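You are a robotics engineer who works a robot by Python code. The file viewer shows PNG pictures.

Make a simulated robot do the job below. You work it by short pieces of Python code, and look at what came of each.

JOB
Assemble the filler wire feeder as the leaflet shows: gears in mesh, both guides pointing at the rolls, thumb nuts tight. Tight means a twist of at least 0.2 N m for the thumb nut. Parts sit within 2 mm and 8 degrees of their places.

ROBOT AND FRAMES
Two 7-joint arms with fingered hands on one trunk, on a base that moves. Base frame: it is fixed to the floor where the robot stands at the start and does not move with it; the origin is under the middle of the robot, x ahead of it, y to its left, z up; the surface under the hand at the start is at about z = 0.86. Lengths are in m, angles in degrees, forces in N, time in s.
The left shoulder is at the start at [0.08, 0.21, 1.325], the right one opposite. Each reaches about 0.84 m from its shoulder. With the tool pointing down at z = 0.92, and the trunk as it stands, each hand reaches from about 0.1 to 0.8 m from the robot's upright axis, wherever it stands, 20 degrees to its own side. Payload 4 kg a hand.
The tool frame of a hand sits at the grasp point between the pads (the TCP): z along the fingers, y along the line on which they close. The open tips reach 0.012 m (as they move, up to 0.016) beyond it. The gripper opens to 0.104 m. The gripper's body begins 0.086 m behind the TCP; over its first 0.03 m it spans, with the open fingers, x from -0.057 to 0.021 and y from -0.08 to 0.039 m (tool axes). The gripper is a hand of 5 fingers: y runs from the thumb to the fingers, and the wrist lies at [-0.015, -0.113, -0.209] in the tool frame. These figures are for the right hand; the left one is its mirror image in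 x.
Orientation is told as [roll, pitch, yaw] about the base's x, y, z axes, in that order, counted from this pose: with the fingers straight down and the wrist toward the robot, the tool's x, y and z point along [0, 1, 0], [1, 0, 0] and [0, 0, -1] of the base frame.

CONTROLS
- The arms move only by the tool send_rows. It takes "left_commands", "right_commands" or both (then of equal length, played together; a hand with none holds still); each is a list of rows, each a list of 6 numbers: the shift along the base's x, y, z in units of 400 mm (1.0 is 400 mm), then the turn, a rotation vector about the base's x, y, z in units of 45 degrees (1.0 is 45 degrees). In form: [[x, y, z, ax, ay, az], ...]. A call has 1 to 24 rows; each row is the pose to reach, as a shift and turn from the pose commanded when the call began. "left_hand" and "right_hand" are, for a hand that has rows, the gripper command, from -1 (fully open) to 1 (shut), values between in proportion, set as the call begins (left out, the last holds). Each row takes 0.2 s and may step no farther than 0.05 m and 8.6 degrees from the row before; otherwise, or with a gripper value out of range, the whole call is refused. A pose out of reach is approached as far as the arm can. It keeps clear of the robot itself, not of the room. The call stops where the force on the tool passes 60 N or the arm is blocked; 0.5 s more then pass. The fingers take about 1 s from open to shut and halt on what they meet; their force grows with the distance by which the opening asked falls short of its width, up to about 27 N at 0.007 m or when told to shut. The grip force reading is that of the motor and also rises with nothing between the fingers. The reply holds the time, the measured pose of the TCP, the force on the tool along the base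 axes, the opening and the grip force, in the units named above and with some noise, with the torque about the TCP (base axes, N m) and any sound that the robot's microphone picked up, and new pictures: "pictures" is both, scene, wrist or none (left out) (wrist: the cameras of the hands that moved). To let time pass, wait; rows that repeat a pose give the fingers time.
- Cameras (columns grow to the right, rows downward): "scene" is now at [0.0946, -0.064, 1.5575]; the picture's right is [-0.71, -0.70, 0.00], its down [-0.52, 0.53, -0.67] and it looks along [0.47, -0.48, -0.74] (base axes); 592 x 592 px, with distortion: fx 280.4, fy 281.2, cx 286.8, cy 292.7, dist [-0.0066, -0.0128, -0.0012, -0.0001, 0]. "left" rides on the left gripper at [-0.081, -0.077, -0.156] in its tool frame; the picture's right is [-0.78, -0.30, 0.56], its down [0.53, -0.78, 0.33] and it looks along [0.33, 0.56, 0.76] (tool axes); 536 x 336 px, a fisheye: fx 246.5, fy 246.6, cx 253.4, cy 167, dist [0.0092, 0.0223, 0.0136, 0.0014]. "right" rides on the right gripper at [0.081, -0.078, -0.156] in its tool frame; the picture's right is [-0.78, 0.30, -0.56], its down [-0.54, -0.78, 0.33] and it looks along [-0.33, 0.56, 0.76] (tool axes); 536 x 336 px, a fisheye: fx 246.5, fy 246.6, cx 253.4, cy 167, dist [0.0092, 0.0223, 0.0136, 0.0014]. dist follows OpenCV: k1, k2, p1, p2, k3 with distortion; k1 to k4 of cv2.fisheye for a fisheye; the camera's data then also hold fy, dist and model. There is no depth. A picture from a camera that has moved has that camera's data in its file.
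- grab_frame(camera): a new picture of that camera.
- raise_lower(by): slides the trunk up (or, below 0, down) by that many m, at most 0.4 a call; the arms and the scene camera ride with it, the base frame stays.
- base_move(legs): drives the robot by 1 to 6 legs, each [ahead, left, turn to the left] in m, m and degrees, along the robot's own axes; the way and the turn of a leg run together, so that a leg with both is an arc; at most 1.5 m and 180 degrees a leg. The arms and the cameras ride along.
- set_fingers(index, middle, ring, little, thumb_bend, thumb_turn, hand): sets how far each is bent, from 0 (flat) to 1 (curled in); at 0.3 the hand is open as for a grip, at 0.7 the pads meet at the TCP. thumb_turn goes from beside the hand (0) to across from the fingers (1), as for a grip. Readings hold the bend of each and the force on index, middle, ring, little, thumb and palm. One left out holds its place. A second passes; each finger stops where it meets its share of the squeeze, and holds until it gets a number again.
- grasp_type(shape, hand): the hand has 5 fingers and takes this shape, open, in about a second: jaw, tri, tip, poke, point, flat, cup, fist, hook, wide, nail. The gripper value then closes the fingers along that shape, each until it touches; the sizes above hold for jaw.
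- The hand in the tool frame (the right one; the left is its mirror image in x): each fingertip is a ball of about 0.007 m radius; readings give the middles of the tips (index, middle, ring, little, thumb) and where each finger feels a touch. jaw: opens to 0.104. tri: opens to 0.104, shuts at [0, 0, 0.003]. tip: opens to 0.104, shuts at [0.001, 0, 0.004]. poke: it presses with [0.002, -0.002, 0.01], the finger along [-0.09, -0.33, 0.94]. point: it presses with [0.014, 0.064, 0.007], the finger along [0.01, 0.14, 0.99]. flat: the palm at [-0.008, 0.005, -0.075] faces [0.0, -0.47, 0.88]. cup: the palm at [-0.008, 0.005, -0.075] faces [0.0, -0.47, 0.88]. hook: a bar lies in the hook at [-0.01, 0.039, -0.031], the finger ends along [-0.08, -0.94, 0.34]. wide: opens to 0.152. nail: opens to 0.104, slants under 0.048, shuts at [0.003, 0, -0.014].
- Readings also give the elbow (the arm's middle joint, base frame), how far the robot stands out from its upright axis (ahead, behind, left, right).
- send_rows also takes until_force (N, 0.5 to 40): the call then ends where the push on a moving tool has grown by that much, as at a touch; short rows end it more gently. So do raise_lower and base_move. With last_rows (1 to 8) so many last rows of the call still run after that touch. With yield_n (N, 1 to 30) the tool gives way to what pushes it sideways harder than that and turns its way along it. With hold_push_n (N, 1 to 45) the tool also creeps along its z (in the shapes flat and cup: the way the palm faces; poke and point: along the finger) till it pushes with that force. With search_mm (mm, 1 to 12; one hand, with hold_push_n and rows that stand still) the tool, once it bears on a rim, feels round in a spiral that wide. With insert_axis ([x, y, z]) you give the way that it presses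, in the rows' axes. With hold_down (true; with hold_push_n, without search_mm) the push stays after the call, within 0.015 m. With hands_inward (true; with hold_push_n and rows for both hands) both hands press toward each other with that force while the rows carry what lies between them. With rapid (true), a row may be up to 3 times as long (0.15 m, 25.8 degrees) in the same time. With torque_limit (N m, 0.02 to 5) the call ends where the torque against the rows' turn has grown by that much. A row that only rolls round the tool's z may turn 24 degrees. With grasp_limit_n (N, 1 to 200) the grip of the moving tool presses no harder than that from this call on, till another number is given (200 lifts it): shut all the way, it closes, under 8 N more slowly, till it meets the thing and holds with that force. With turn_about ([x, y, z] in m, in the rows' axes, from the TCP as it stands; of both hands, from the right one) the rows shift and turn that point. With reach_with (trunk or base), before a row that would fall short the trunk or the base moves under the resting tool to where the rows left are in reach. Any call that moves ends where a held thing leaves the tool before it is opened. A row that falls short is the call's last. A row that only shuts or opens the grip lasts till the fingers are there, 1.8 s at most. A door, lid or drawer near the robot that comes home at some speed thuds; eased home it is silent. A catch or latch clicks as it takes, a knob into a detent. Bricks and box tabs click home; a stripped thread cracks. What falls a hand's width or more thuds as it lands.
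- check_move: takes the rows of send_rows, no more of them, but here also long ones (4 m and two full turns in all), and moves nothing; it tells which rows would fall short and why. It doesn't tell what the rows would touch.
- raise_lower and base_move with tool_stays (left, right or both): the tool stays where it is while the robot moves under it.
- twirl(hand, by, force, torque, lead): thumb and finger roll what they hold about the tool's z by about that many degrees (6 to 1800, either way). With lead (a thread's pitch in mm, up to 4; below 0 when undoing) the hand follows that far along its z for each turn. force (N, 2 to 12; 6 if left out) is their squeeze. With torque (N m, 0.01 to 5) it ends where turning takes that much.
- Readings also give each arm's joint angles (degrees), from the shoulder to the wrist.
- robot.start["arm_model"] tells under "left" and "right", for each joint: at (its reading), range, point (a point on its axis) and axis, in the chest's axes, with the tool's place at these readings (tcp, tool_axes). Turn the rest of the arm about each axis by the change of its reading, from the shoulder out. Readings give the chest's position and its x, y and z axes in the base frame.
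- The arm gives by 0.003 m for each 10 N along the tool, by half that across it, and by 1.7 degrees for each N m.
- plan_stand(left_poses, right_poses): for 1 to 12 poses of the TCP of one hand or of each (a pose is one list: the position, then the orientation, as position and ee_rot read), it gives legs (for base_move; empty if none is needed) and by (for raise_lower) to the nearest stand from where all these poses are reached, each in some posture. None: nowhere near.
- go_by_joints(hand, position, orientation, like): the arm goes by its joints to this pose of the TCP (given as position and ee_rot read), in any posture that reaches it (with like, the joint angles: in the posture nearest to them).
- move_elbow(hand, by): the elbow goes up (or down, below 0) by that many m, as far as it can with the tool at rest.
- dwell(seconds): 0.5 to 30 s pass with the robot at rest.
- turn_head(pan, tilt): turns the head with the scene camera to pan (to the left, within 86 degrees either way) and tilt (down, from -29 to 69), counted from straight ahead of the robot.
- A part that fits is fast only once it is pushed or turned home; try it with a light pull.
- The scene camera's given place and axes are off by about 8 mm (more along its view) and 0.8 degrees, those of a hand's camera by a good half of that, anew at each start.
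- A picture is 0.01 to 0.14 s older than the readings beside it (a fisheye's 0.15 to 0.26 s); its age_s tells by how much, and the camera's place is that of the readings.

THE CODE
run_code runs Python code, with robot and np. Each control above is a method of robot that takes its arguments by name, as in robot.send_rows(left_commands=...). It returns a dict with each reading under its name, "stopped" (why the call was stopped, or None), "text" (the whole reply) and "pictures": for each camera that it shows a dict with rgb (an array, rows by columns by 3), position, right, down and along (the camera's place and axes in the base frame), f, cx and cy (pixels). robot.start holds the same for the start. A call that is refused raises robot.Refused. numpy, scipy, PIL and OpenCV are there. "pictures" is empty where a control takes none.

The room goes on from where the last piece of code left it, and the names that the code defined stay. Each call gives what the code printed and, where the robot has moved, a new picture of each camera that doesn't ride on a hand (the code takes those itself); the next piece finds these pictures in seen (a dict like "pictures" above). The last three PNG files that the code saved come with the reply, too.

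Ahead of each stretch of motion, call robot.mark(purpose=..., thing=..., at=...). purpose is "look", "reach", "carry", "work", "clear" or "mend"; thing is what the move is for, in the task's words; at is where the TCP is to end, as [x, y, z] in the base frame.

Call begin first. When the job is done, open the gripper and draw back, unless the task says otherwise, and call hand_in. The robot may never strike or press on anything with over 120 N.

Request:
begin()

```text
The code runs in /workdir/runs/start0.
time: 0.0
left_position: [0.5702, -0.0722, 1.1352]
left_ee_rot: [0.1, 0.1, 0.0]
left_contact_force: [0.1, -0.1, -0.4]
left_wrist_torque: [-0.01, 0.01, 0.01]
left_grip_width: 0.1035
left_grip_force: 0.2
left_shape: jaw
left_bend: [0.3, 0.3, 0.3, 0.3, 0.3, 0.97]
left_finger forces: [0.1, 0.0, 0.0, 0.0, 0.1, 0.0]
left_fingertips: [[-0.0058, 0.0585, 0.0028], [0.0103, 0.0595, 0.0035], [0.0283, 0.0604, 0.0003], [0.0429, 0.0576, -0.0192], [0.0004, -0.0595, 0.0016]]
left_joint angles: [-28.9, 56.8, -11.0, 72.9, -12.4, -98.7, 32.2]
left_elbow: [0.2962, 0.0989, 1.1418]
right_position: [0.4094, -0.429, 1.1508]
right_ee_rot: [0.1, 0.1, 0.0]
right_contact_force: [1.2, 0.1, -0.5]
right_wrist_torque: [0.0, -0.02, -0.02]
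right_grip_width: 0.1036
right_grip_force: 0.0
right_shape: jaw
right_bend: [0.3, 0.3, 0.3, 0.3, 0.3, 0.97]
right_finger forces: [0.0, 0.1, 0.0, 0.0, 0.0, 0.0]
right_fingertips: [[0.0059, 0.0582, 0.0027], [-0.0114, 0.0593, 0.0044], [-0.0283, 0.0588, 0.0], [-0.0432, 0.0577, -0.0193], [0.0001, -0.0589, 0.0017]]
right_joint angles: [58.8, 43.0, -13.9, 108.8, 39.6, -115.4, -17.4]
right_elbow: [0.1731, -0.3735, 1.0938]
trunk travel left (down, up): [-0.7, 0.14]
robot x, y, heading: [-0.0014, 0.0006, 0.2]
stands out: [0.646, 0.27, 0.296, 0.491]
chest position: [0.0024, -0.0007, 1.3244]
chest axes: [[1.0, 0.0, -0.0025], [0.0, 1.0, 0.0016], [0.0025, -0.0016, 1.0]]
head pan, tilt: [-45.4, 47.4]
at 0 s; pictures: scene
```

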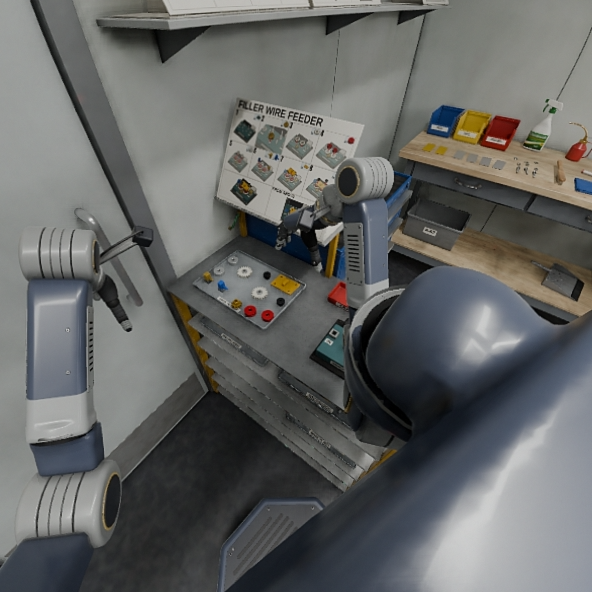

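```python
import numpy as np, cv2, json
from PIL import Image
print(robot.start.keys())
s=robot.start
print({k:(v if k!='rgb' else v.shape) for k,v in s['pictures']['scene'].items()})
print(s['arm_model'])
def save(p,name,crop=None,scale=1):
    im=p['rgb'] if isinstance(p,dict) else p
    im=np.asarray(im).astype(np.uint8)
    if crop is not None:
        x0,y0,x1,y1=crop; im=im[y0:y1,x0:x1]
    if scale!=1:
        im=cv2.resize(im,None,fx=scale,fy=scale,interpolation=cv2.INTER_CUBIC)
    Image.fromarray(im).save(name)
r=robot.grab_frame(camera='right'); print(r.keys())
pr=r['pictures']['right']
l=robot.grab_frame(camera='left'); pl=l['pictures']['left']
save(s['pictures']['scene'],'a.png',(160,80,420,400),4)
save(pr,'b.png',None,2); save(pl,'c.png',None,2)
print({k:(v if k!='rgb' else v.shape) for k,v in pr.items()})
```

```text
dict_keys(['stopped', 'text', 'time', 'left_position', 'left_ee_rot', 'left_contact_force', 'left_wrist_torque', 'left_grip_width', 'left_grip_force', 'left_shape', 'left_bend', 'left_finger forces', 'left_fingertips', 'left_joint angles', 'left_elbow', 'right_position', 'right_ee_rot', 'right_contact_force', 'right_wrist_torque', 'right_grip_width', 'right_grip_force', 'right_shape', 'right_bend', 'right_finger forces', 'right_fingertips', 'right_joint angles', 'right_elbow', 'trunk travel left (down, up)', 'robot x, y, heading', 'stands out', 'chest position', 'chest axes', 'head pan, tilt', 'pictures', 'arm_model'])
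{'position': array([ 0.0946, -0.064 ,  1.5575]), 'right': array([-7.121e-01, -7.021e-01,  7.000e-04]), 'down': array([-0.5185,  0.5252, -0.6747]), 'along': array([ 0.4734, -0.4808, -0.7381]), 'f': 280.4, 'cx': 286.8, 'cy': 292.7, 'fy': 281.2, 'dist': array([-0.0066, -0.0128, -0.0012, -0.0001,  0.    ]), 'model': 'radial', 'age_s': 0.043, 'rgb': (592, 592, 3)}
{'left': {'at': [-28.86, 56.83, -11.02, 72.91, -12.45, -98.69, 32.19], 'range': [[-107.0, 107.0], [-66.0, 124.0], [-147.0, 147.0], [2.0, 147.0], [-164.0, 164.0], [-115.0, 115.0], [-172.0, 172.0]], 'point': [[0.0765, 0.2122, 0.07], [0.0767, 0.2121, 0.0], [0.1428, 0.1756, -0.0491], [0.2895, 0.0991, -0.1799], [0.3329, 0.0539, -0.1045], [0.4502, -0.0533, 0.0234], [0.4925, -0.0534, -0.0324]], 'axis': [[-0.0025, 0.0016, 1.0], [-0.4827, -0.8758, 0.0001], [-0.7344, 0.4049, 0.5447], [-0.565, -0.8094, -0.1601], [-0.5753, 0.5255, -0.6268], [-0.4242, -0.8469, -0.3207], [-0.6045, 0.0011, 0.7966]], 'slides': [False, False, False, False, False, False, False], 'tcp': [0.5644, -0.0686, -0.1855], 'tool_axes': [[-0.0002, 1.0, -0.0015], [1.0, 0.0002, 0.0033], [0.0033, -0.0015, -1.0]]}, 'right': {'at': [58.82, 42.97, -13.9, 108.84, 39.64, -115.44, -17.38], 'range': [[-107.0, 107.0], [-66.0, 124.0], [-147.0, 147.0], [2.0, 147.0], [-164.0, 164.0], [-115.0, 115.0], [-172.0, 172.0]], 'point': [[0.0765, -0.2078, 0.0706], [0.0767, -0.2079, 0.0006], [0.1086, -0.2605, -0.0651], [0.1716, -0.3736, -0.2316], [0.2022, -0.3851, -0.1392], [0.2892, -0.4398, 0.0371], [0.3315, -0.4399, -0.0187]], 'axis': [[0.0025, -0.0016, -1.0], [-0.8556, -0.5177, -0.0014], [0.3547, -0.5843, -0.73], [-0.7399, -0.6527, 0.1629], [0.4264, -0.2679, 0.8639], [-0.2379, -0.9547, -0.1786], [0.605, -0.0017, -0.7963]], 'slides': [False, False, False, False, False, False, False],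 'tcp': [0.4034, -0.4252, -0.1717], 'tool_axes': [[0.0, 1.0, -0.0022], [1.0, 0.0, 0.0039], [0.0039, -0.0022, -1.0]]}}
dict_keys(['stopped', 'text', 'taken', 'pictures'])
{'position': array([ 0.3318, -0.3476,  1.304 ]), 'right': array([ 0.2963, -0.7767,  0.5558]), 'down': array([-0.7776, -0.5342, -0.3319]), 'along': array([ 0.5546, -0.3338, -0.7622]), 'f': 246.5, 'cx': 253.4, 'cy': 167.0, 'fy': 246.6, 'dist': array([0.0092, 0.0223, 0.0136, 0.0014]), 'model': 'fisheye', 'age_s': 0.208, 'rgb': (336, 536, 3)}
at 0 s; pictures: a.png, b.png, c.png
```

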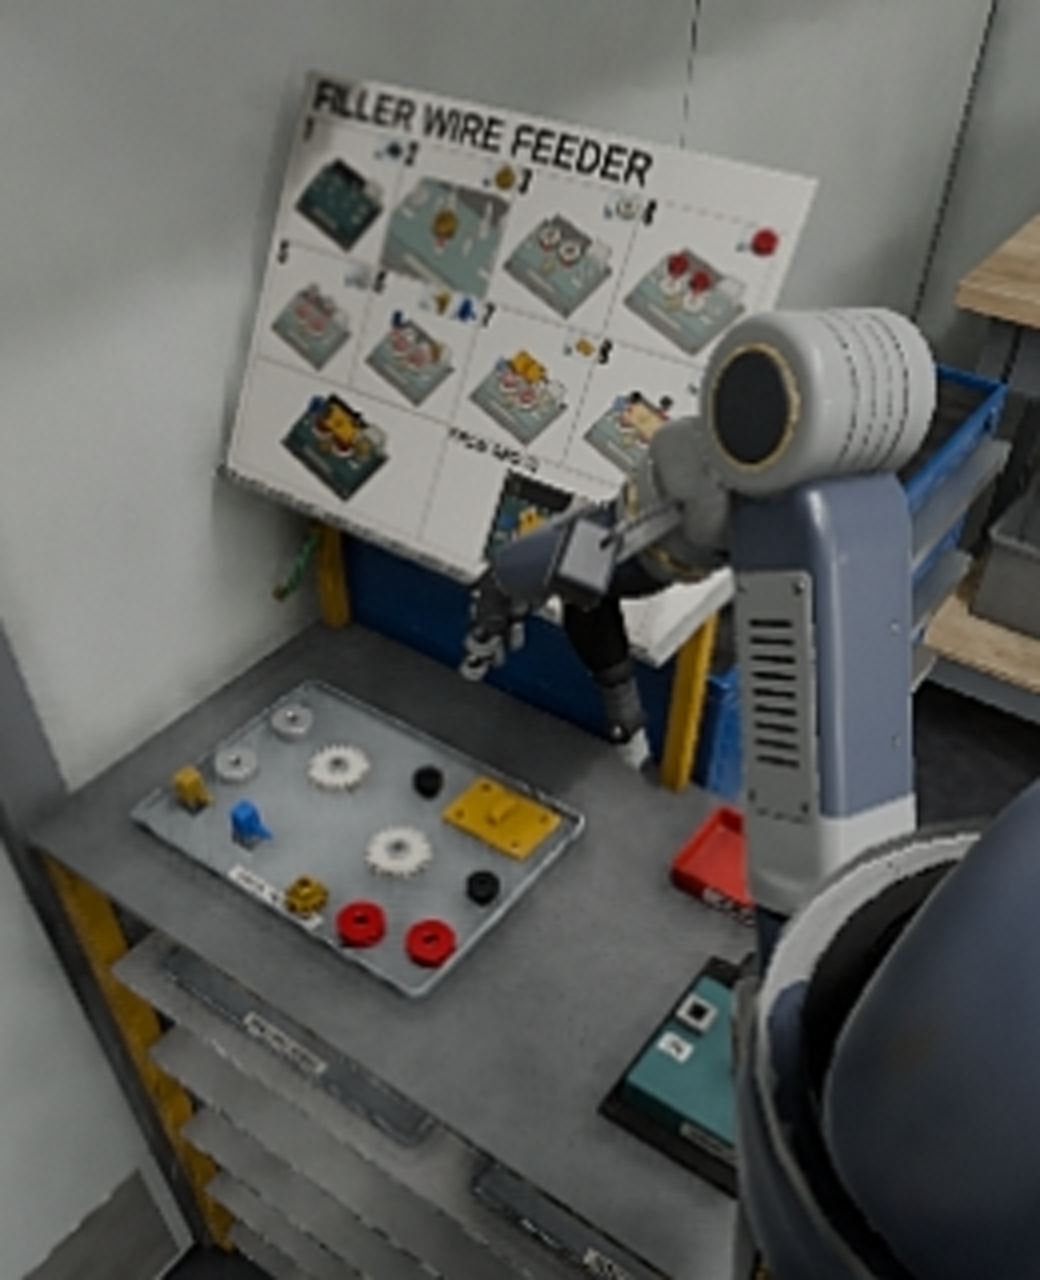

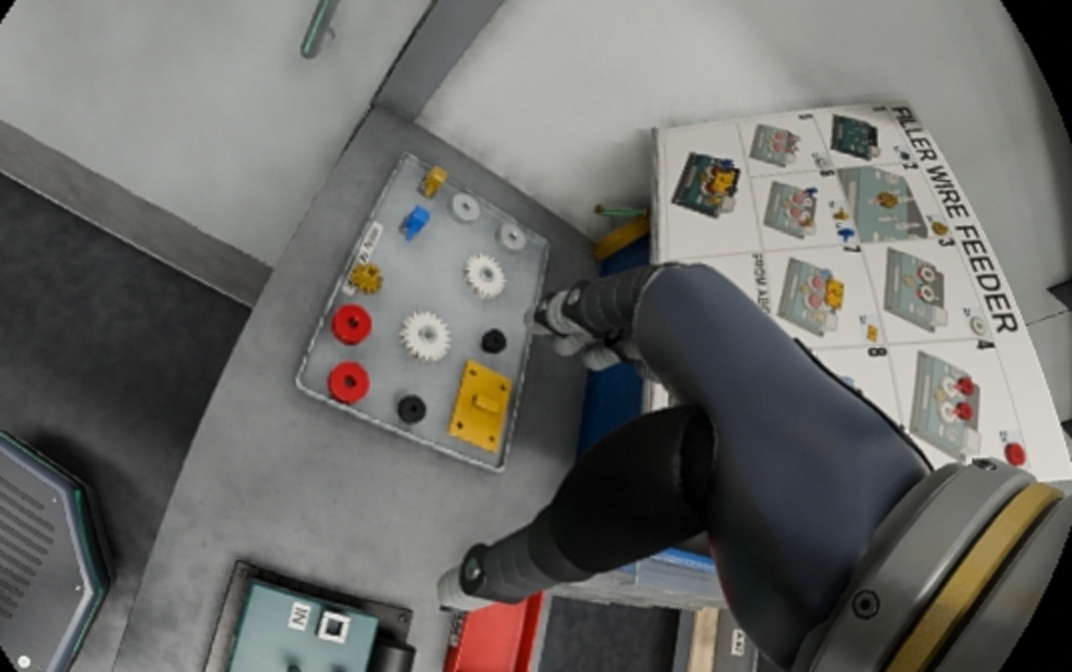

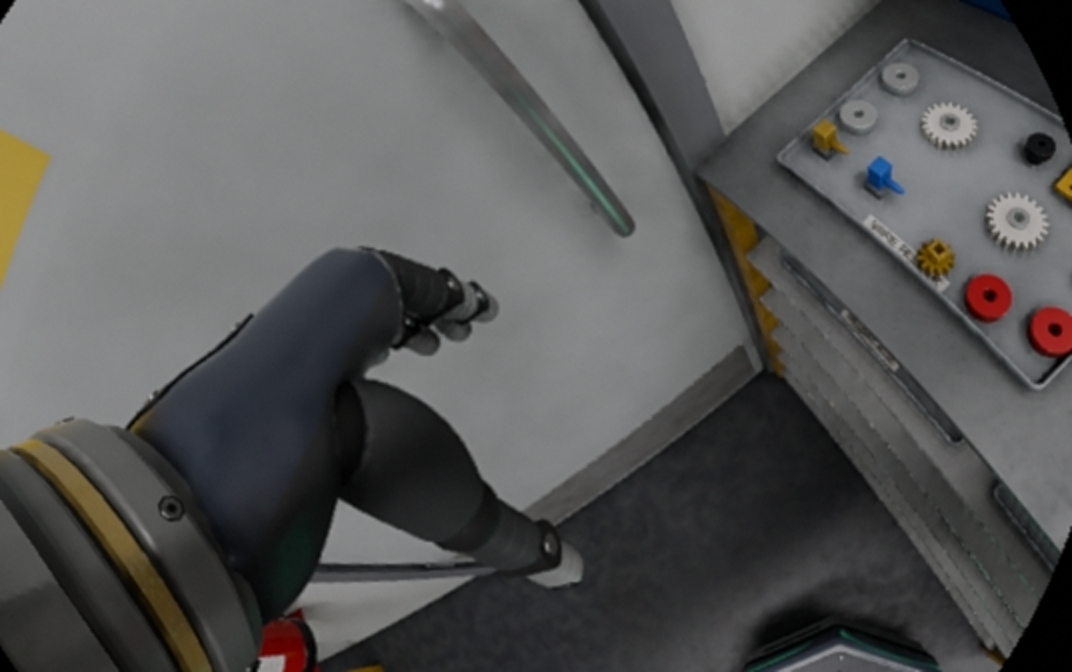

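```python
from scipy.spatial.transform import Rotation as Rot
def ray(p,u,v):
    K=np.array([[p['f'],0,p['cx']],[0,p['fy'],p['cy']],[0,0,1.]])
    pt=np.array([[[u,v]]],float)
    if p['model']=='fisheye':
        x=(u-p['cx'])/p['f']; y=(v-p['cy'])/p['fy']; rd=np.hypot(x,y); k=p['dist']; th=rd
        for _ in range(30):
            f=th*(1+k[0]*th**2+k[1]*th**4+k[2]*th**6+k[3]*th**8)-rd
            df=1+3*k[0]*th**2+5*k[1]*th**4+7*k[2]*th**6+9*k[3]*th**8
            th-=f/df
        c=np.array([np.sin(th)*x/max(rd,1e-9),np.sin(th)*y/max(rd,1e-9),np.cos(th)])
    else:
        n=cv2.undistortPoints(pt,K,np.array(p['dist'],float))[0,0]
        c=np.array([n[0],n[1],1.]); c/=np.linalg.norm(c)
    d=c[0]*np.array(p['right'])+c[1]*np.array(p['down'])+c[2]*np.array(p['along'])
    return d/np.linalg.norm(d)
def proj(p,P):
    P=np.atleast_2d(np.array(P,float))-np.array(p['position'])
    c=np.stack([P@np.array(p['right']),P@np.array(p['down']),P@np.array(p['along'])],1)
    k=p['dist']
    if p['model']=='fisheye':
        r=np.hypot(c[:,0],c[:,1]); th=np.arctan2(r,c[:,2])
        rd=th*(1+k[0]*th**2+k[1]*th**4+k[2]*th**6+k[3]*th**8)
        x=rd*c[:,0]/np.maximum(r,1e-12); y=rd*c[:,1]/np.maximum(r,1e-12)
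    else:
        a=c[:,0]/c[:,2]; b=c[:,1]/c[:,2]; r2=a*a+b*b
        g=1+k[0]*r2+k[1]*r2**2+k[4]*r2**3
        x=a*g+2*k[2]*a*b+k[3]*(r2+2*a*a); y=b*g+k[2]*(r2+2*b*b)+2*k[3]*a*b
    return np.stack([p['f']*x+p['cx'],p['fy']*y+p['cy']],1)
def onz(p,u,v,z):
    d=ray(p,u,v); o=np.array(p['position']); return o+d*(z-o[2])/d[2]
def tri(obs):
    A=np.zeros((3,3)); b=np.zeros(3)
    for p,u,v in obs:
        d=ray(p,u,v); M=np.eye(3)-np.outer(d,d); A+=M; b+=M@np.array(p['position'])
    X=np.linalg.solve(A,b)
    return X,[np.round(proj(p,X)[0]-[u,v],1).tolist() for p,u,v in obs]
np.set_printoptions(precision=4,suppress=True,linewidth=160)
ps=s['pictures']['scene']
S=lambda x,y:(160+(x+.5)/4-.5,80+(y+.5)/4-.5)
H=lambda x,y:((x+.5)/2-.5,(y+.5)/2-.5)
for n,a,b,c in [('red1',(361,918),(352,323),(989,295)),('red2',(430,939),(349,381),(1054,330)),('gearA',(338,765),(485,275),(950,121)),('gearB',(398,849),(427,332),(1018,217)),('sp1',(292,717),(513,236),(900,75)),('sp2',(236,762),(466,206),(858,114))]:
    print(n,*tri([(ps,*S(*a)),(pr,*H(*b)),(pl,*H(*c))]))
for n,a in [('cart corner',(28,832)),('front edge',(735,1270)),('back',(325,628)),('post',(680,790)),('base corner',(600,1110)),('base c2',(718,955)),('IN sock',(697,1010)),('tray c',(415,995)),('tray',(135,815)),('tray',(310,682)),('tray',(585,822))]:
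    print(n,onz(ps,*S(*a),0.86))
for u,v in [(205,390),(345,490),(380,460),(260,500),(325,500),(220,550),(100,490)]:
    print((u,v),onz(ps,u,v,0.0),onz(ps,u,v,0.25))
def ortho(p,x0,x1,y0,y1,z,res=0.0005):
    # picture as seen by a robot that faces -y: right = -x, up = -y
    xs=np.arange(x1,x0,-res); ys=np.arange(y0,y1,res)
    X,Y=np.meshgrid(xs,ys); uv=proj(p,np.stack([X.ravel(),Y.ravel(),np.full(X.size,z)],1))
    return cv2.remap(np.asarray(p['rgb']).astype(np.uint8),uv[:,0].reshape(X.shape).astype(np.float32),uv[:,1].reshape(X.shape).astype(np.float32),cv2.INTER_CUBIC)
save(ortho(pr,0.0,0.8,-0.8,-0.2,0.865,0.0007),'a.png')
```

```text
red1 [ 0.5584 -0.3775  0.8749] [[1.4, 1.4], [1.2, -3.4], [0.6, 0.2]]
red2 [ 0.5049 -0.4016  0.8758] [[1.5, 1.2], [0.9, -3.6], [0.8, 0.3]]
gearA [ 0.7127 -0.4836  0.867 ] [[1.9, 0.8], [1.0, -2.9], [-0.6, 1.0]]
gearB [ 0.5963 -0.4497  0.8727] [[1.4, 0.6], [0.8, -2.6], [-0.2, 0.7]]
sp1 [ 0.7949 -0.4959  0.8656] [[1.8, 0.8], [0.4, -2.1], [-0.9, 0.0]]
sp2 [ 0.7852 -0.4222  0.8648] [[1.4, 0.6], [0.3, -1.4], [-0.8, -0.1]]
cart corner [ 0.8516 -0.2453  0.86  ]
front edge [ 0.1906 -0.3652  0.86  ]
back [ 0.8957 -0.6076  0.86  ]
post [ 0.4862 -0.6783  0.86  ]
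base corner [ 0.3262 -0.3902  0.86  ]
base c2 [ 0.3502 -0.5559  0.86  ]
IN sock [ 0.33   -0.5038  0.86  ]
tray c [ 0.4901 -0.3649  0.86  ]
tray [ 0.8037 -0.3212  0.86  ]
tray [ 0.838 -0.542  0.86 ]
tray [ 0.5199 -0.5898  0.86  ]
(205, 390) [ 0.898  -0.2131  0.    ] [ 0.769  -0.1892  0.25  ]
(345, 490) [ 0.0391 -0.3914  0.    ] [ 0.048  -0.3389  0.25  ]
(380, 460) [-0.0093 -0.6103  0.    ] [ 0.0074 -0.5226  0.25  ]
(260, 500) [ 0.2902 -0.0914  0.    ] [ 0.2588 -0.087   0.25  ]
(325, 500) [ 0.0808 -0.2975  0.    ] [ 0.083  -0.2601  0.25  ]
(220, 550) [0.2788 0.1413 0.    ] [0.2493 0.1084 0.25  ]
(100, 490) [0.8406 0.4115 0.    ] [0.7209 0.3352 0.25  ]
at 0 s; pictures: a.png
```

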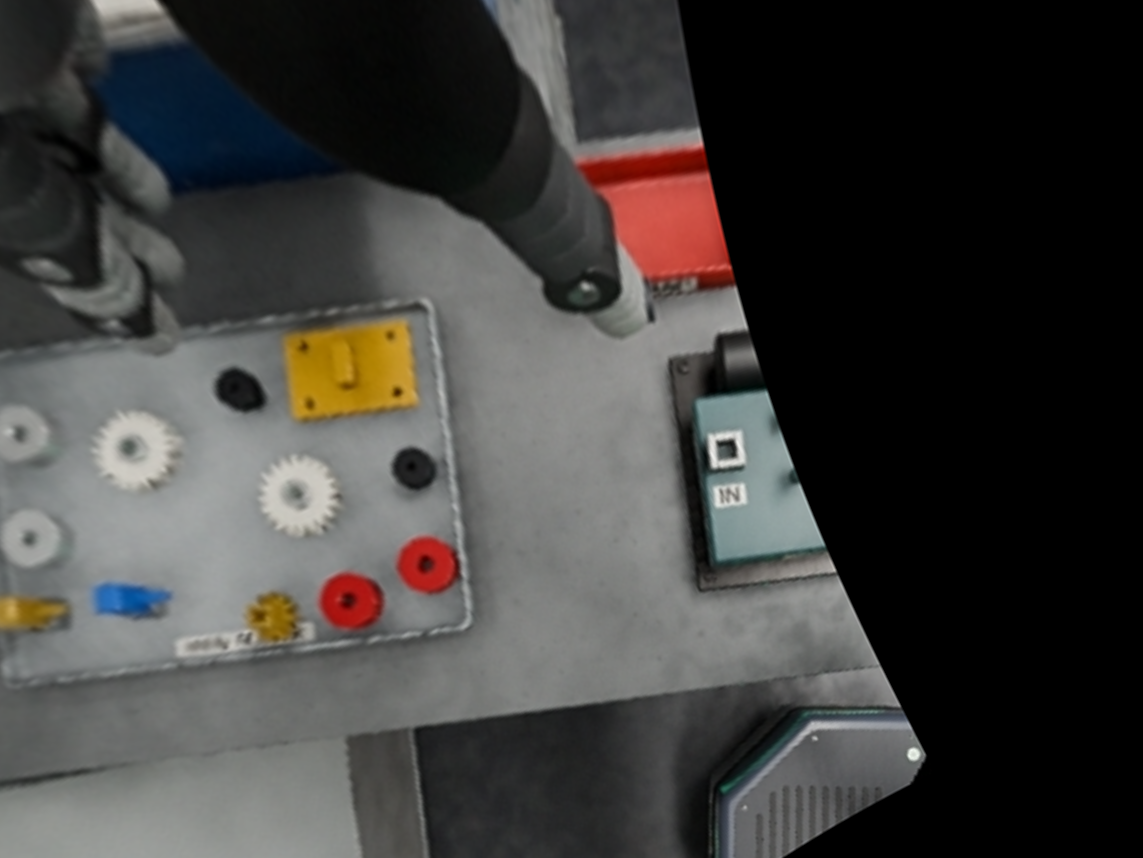

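```python
def avg(cam,n=8):
    L=[robot.grab_frame(camera=cam)['pictures'][cam] for _ in range(n)]
    p=dict(L[-1]); p['rgb']=np.mean([np.asarray(q['rgb'],float) for q in L],0)
    for k in ['position','right','down','along']: p[k]=np.mean([q[k] for q in L],0)
    return p
ps=avg('scene'); pr=avg('right'); pl=avg('left')
for n,a,b in [('TL',(310,70),(908,104)),('BL',(222,470),(655,128)),('red',(765,241),(1015,453)),('brass',(506,178),(938,226)),('cov',(583,347),(873,332))]:
    print(n,*tri([(ps,*S(*a)),(pr,*H(*b))]))
def plane(p,O,U,V,w,h,res):
    a=np.arange(0,w,res); b=np.arange(0,h,res); A,B=np.meshgrid(a,b)
    P=O+A.ravel()[:,None]*U+B.ravel()[:,None]*V
    uv=proj(p,P)
    return np.clip(cv2.remap(np.asarray(p['rgb']).astype(np.float32),uv[:,0].reshape(A.shape).astype(np.float32),uv[:,1].reshape(A.shape).astype(np.float32),cv2.INTER_LANCZOS4),0,255)
TL=tri([(ps,*S(310,70)),(pr,*H(908,104))])[0]; BL=tri([(ps,*S(222,470)),(pr,*H(655,128))])[0]; RD=tri([(ps,*S(765,241)),(pr,*H(1015,453))])[0]
V=(BL-TL)/np.linalg.norm(BL-TL); U=RD-TL; U-=V*(U@V); U/=np.linalg.norm(U); print(U,V,np.cross(U,V))
save(plane(pr,TL-0.02*U-0.02*V,U,V,0.52,0.40,0.0004),'a.png')
save(plane(ps,TL-0.02*U-0.02*V,U,V,0.52,0.40,0.0004),'b.png')
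```

```text
TL [ 0.9244 -0.7014  1.3295] [[3.5, -1.6], [-3.8, -3.4]]
BL [ 0.9398 -0.5532  1.043 ] [[0.2, -0.8], [-1.2, 0.1]]
red [ 0.4866 -0.6924  1.3036] [[3.0, 2.3], [1.7, -7.1]]
brass [ 0.7037 -0.6921  1.2979] [[3.2, -0.3], [-2.5, -4.4]]
cov [ 0.5829 -0.6445  1.2287] [[3.6, 0.8], [-1.3, -6.8]]
[-0.9988  0.014  -0.0463] [ 0.0475  0.4591 -0.8871] [ 0.0089 -0.8883 -0.4592]
at 0 s; pictures: a.png, b.png
```

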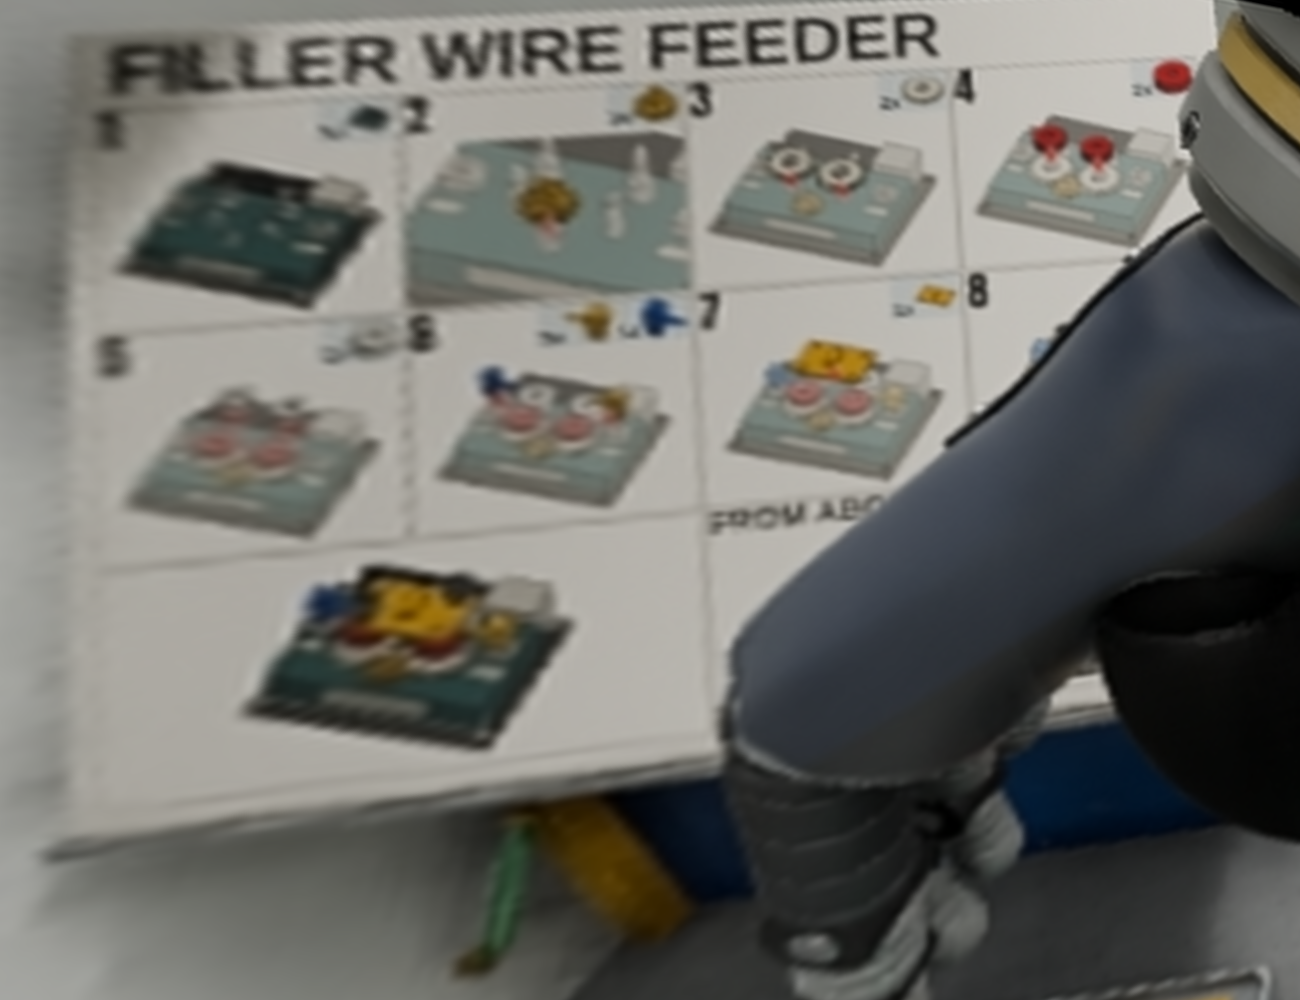

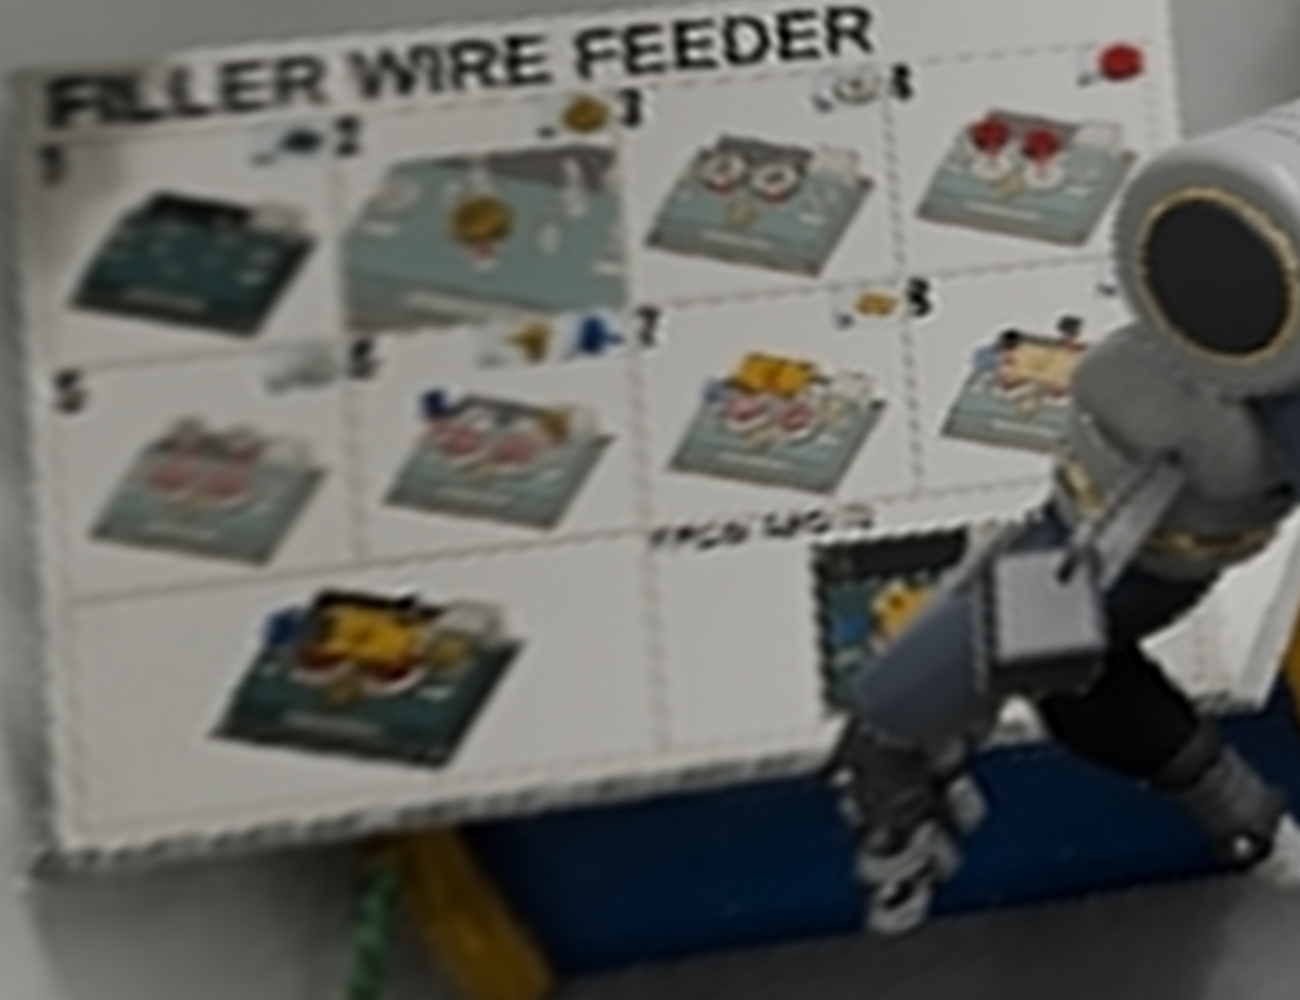

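```python
from scipy.optimize import least_squares
AM=robot.start['arm_model']
R0=np.array([[0,1,0],[1,0,0],[0,0,-1.]]).T
def eeR(rpy): return Rot.from_euler('xyz',rpy,degrees=True).as_matrix()@R0
def Ree(R): return Rot.from_matrix(R@R0.T).as_euler('xyz',degrees=True)
def fk(h,q,full=False):
    m=AM[h]; R=np.eye(3); t=np.zeros(3); pts=[]
    for i in range(7):
        a=np.array(m['axis'][i]); a=a/np.linalg.norm(a); p=np.array(m['point'][i])
        pts.append(R@p+t)
        Ri=Rot.from_rotvec(a*np.radians(q[i]-m['at'][i])).as_matrix()
        t=R@(p-Ri@p)+t; R=R@Ri
    P=R@np.array(m['tcp'])+t; RR=R@np.array(m['tool_axes']).T
    return (P,RR,pts) if full else (P,RR)
def ik(h,P,R,q0=None,w=0.002):
    m=AM[h]; lo,hi=np.array(m['range']).T; lo=lo+3; hi=hi-3
    q0=np.clip(np.array(m['at'] if q0 is None else q0,float),lo+.1,hi-.1)
    def f(q):
        p,r=fk(h,q); return np.r_[(p-P)*1000,Rot.from_matrix(r@R.T).as_rotvec()*200,(q-q0)*w]
    o=least_squares(f,q0,bounds=(lo,hi),max_nfev=60)
    return o.x,np.linalg.norm(o.fun[:6])
# poses in the chest's frame for a stand at (a,b) along / in front of the cart
for a0,b0,dz in [(0.12,-0.36,0),(0.12,-0.36,-0.08)]:
    print('stand',a0,b0,dz)
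    for n,a,b,z in [('feeder',0.02,0.16,0.92),('out',-0.05,0.17,0.92),('brassguide',0.60,0.06,0.89),('spacer',0.59,0.18,0.87),('cover',0.34,0.25,0.87)]:
        out=[]
        for yaw in [-150,-120,-90,-60,-30,0,30,60,90,120]:
            q,e=ik('left',np.array([b-b0,a-a0,z-1.3244-dz]),eeR([0,0,yaw]))
            out.append(f'{yaw}:{e:.0f}')
        print(n,' '.join(out))
a=ortho(pl,-0.3,1.0,-0.5,0.9,0.0,0.002); b=ortho(ps,-0.3,1.0,-0.5,0.9,0.0,0.002)
save(np.hstack([a,b]),'a.png')
```

```text
stand 0.12 -0.36 0
feeder -150:28 -120:0 -90:0 -60:0 -30:0 0:0 30:0 60:0 90:24 120:47
out -150:54 -120:21 -90:0 -60:0 -30:0 0:0 30:0 60:27 90:59 120:81
brassguide -150:12 -120:0 -90:0 -60:0 -30:0 0:0 30:0 60:0 90:0 120:0
spacer -150:63 -120:55 -90:36 -60:6 -30:0 0:0 30:0 60:0 90:0 120:0
cover -150:57 -120:39 -90:10 -60:0 -30:0 0:0 30:0 60:0 90:0 120:24
stand 0.12 -0.36 -0.08
feeder -150:16 -120:0 -90:0 -60:0 -30:0 0:0 30:0 60:0 90:11 120:35
out -150:42 -120:8 -90:0 -60:0 -30:0 0:0 30:0 60:14 90:48 120:70
brassguide -150:0 -120:0 -90:0 -60:0 -30:0 0:0 30:0 60:0 90:0 120:0
spacer -150:48 -120:39 -90:19 -60:0 -30:0 0:0 30:0 60:0 90:0 120:0
cover -150:42 -120:23 -90:0 -60:0 -30:0 0:0 30:0 60:0 90:0 120:7
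at 0 s; pictures: a.png
```

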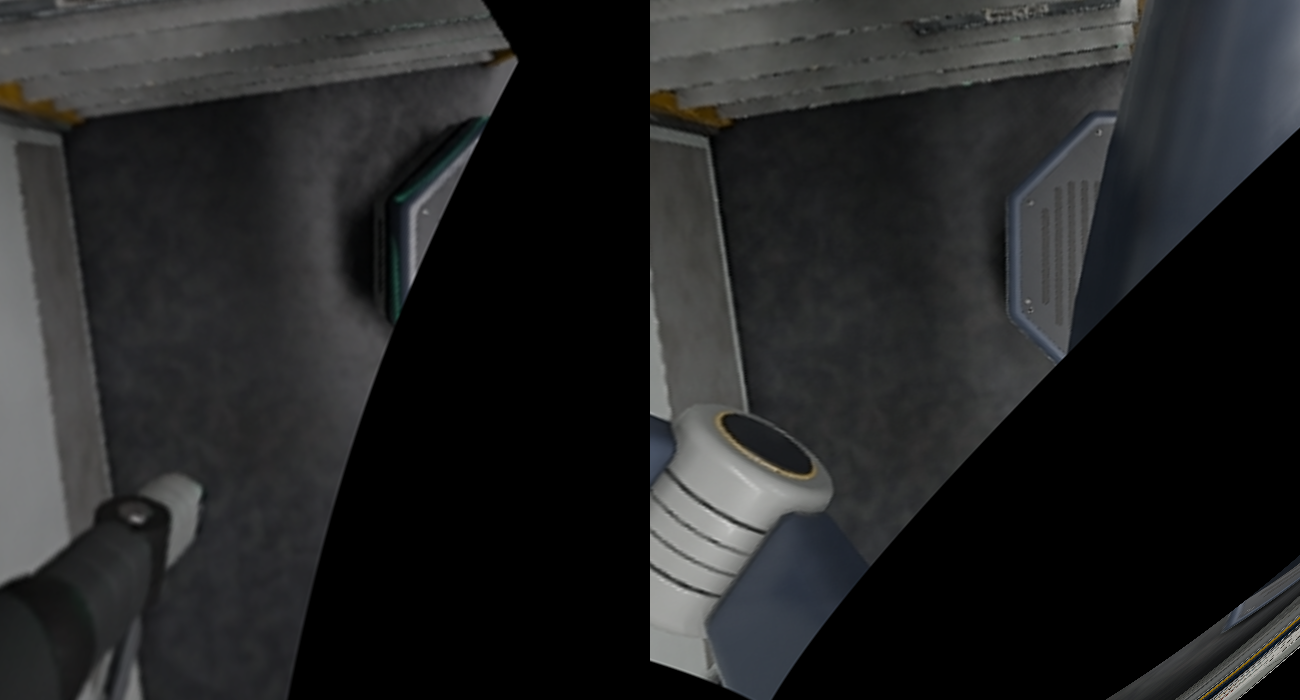

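```python
robot.mark(purpose='reach',thing='parts tray and feeder on the cart',at=[0.27,-0.535,1.135])
r=robot.base_move(legs=[[0.188,0.220,-82.5]])
print(r['text'])
robot.mark(purpose='look',thing='leaflet, tray and feeder',at=list(map(float,r['left_position'])))
r=robot.turn_head(pan=12,tilt=42)
print(r['robot x, y, heading'],r['head pan, tilt'])
ps1=avg('scene'); pl1=avg('left'); pr1=avg('right')
save(ps1,'a.png',None,2); save(pl1,'b.png',None,2); save(pr1,'c.png',None,2)
```

```text
time: 3.9
left_position: [0.2765, -0.5362, 1.1367]
left_ee_rot: [0.2, 0.2, -81.4]
left_contact_force: [-0.1, -0.9, -0.9]
left_wrist_torque: [-0.01, 0.02, 0.02]
left_grip_width: 0.1035
left_grip_force: 0.0
left_shape: jaw
left_bend: [0.3, 0.3, 0.3, 0.3, 0.3, 0.97]
left_finger forces: [0.0, 0.0, 0.0, 0.0, 0.0, 0.0]
left_fingertips: [[-0.0058, 0.0585, 0.0028], [0.0103, 0.0595, 0.0035], [0.0283, 0.0604, 0.0003], [0.0429, 0.0576, -0.0192], [0.0004, -0.0595, 0.0016]]
left_joint angles: [-28.9, 56.9, -11.0, 72.9, -12.5, -98.8, 32.2]
left_elbow: [0.403, -0.2363, 1.1426]
right_position: [-0.0998, -0.4306, 1.15]
right_ee_rot: [0.1, 0.1, -81.4]
right_contact_force: [-1.2, 0.3, 0.4]
right_wrist_torque: [0.01, 0.01, -0.02]
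right_grip_width: 0.1036
right_grip_force: 0.1
right_shape: jaw
right_bend: [0.3, 0.3, 0.3, 0.3, 0.3, 0.97]
right_finger forces: [0.0, 0.1, 0.0, 0.0, 0.1, 0.0]
right_fingertips: [[0.0059, 0.0582, 0.0027], [-0.0114, 0.0593, 0.0044], [-0.0283, 0.0588, 0.0], [-0.0432, 0.0577, -0.0193], [0.0001, -0.0589, 0.0017]]
right_joint angles: [58.8, 43.0, -13.9, 108.9, 39.7, -115.5, -17.3]
right_elbow: [-0.0834, -0.188, 1.0936]
trunk travel left (down, up): [-0.7, 0.14]
robot x, y, heading: [0.2646, 0.0366, -81.4]
stands out: [0.646, 0.27, 0.296, 0.491]
chest position: [0.2613, 0.0342, 1.3254]
chest axes: [[0.1488, -0.9889, -0.0027], [0.9889, 0.1488, 0.0013], [-0.0009, -0.0028, 1.0]]
head pan, tilt: [-45.4, 47.4]
cut short: leg 1
[0.2645, 0.0366, -81.4] [11.9, 42.0]
at 6 s; pictures: scene, a.png, b.png, c.png
```

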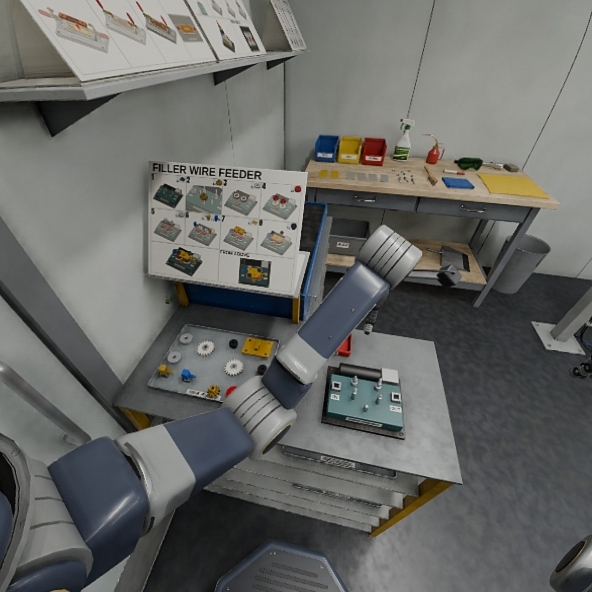

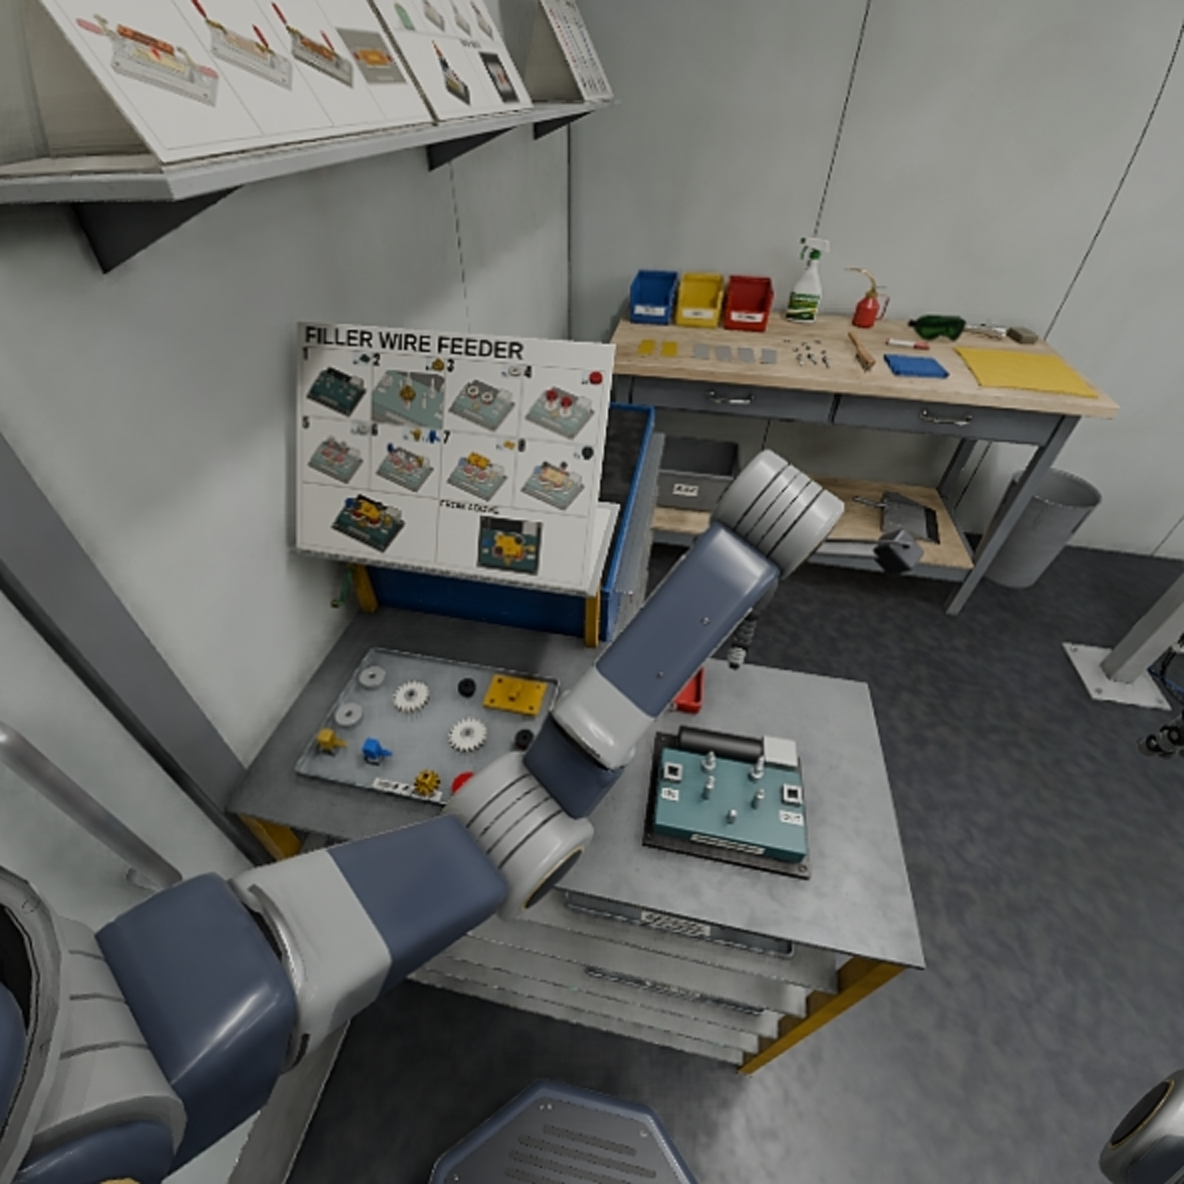

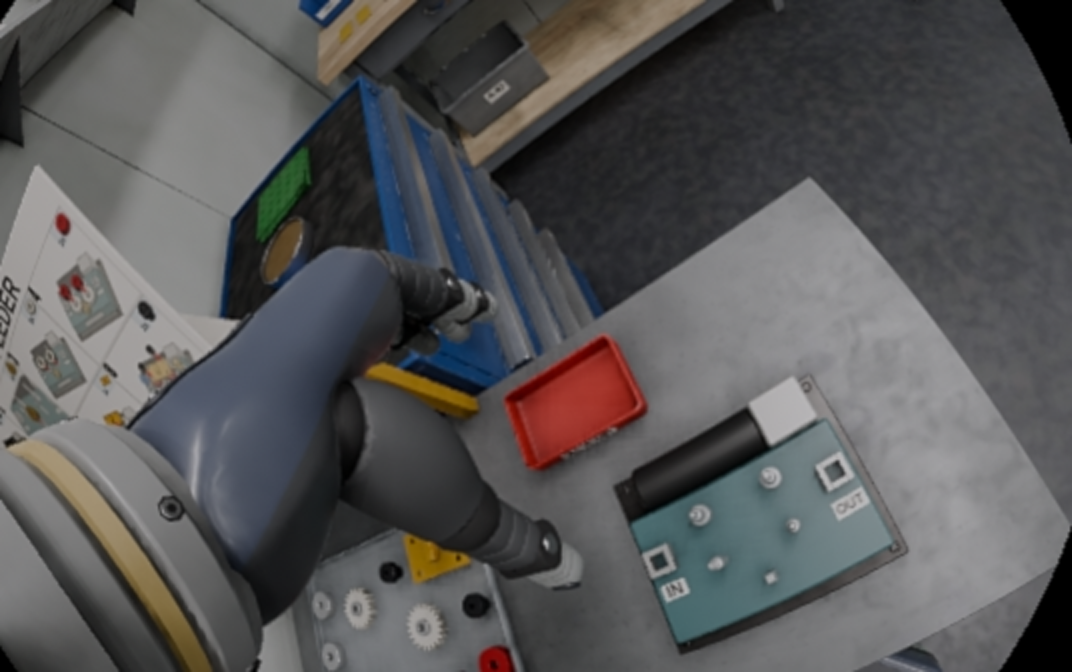

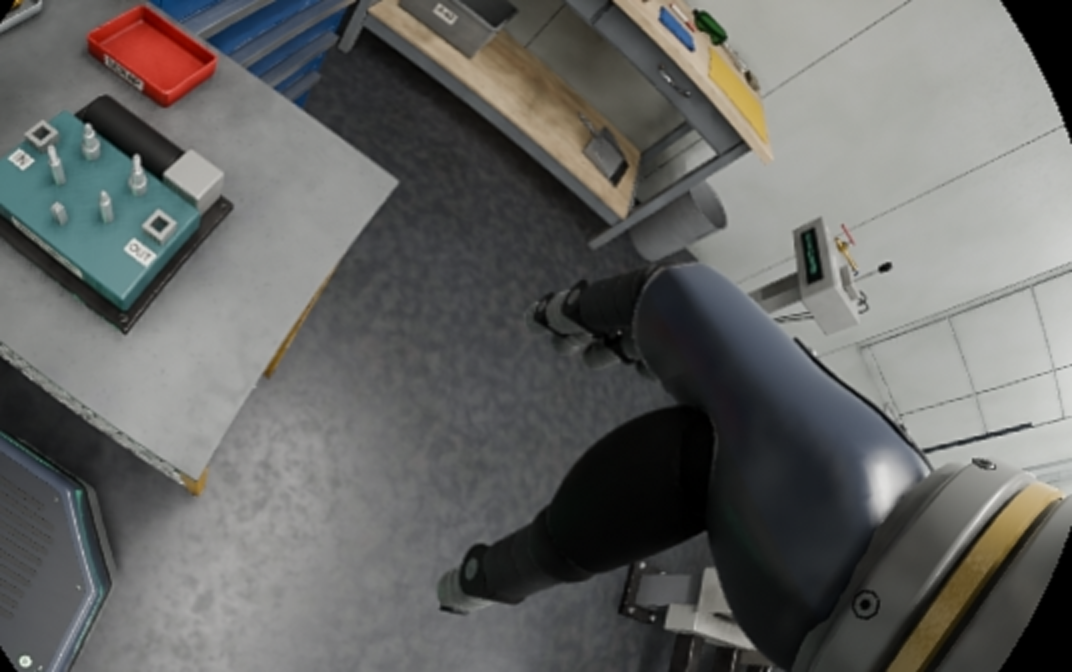

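```python
save(ps1,'a.png',(140,150,320,305),7)
save(pl1,'b.png',(295,175,465,335),7)
save(pr1,'c.png',(0,35,130,175),8)
```

```text
at 6 s; pictures: a.png, b.png, c.png
```

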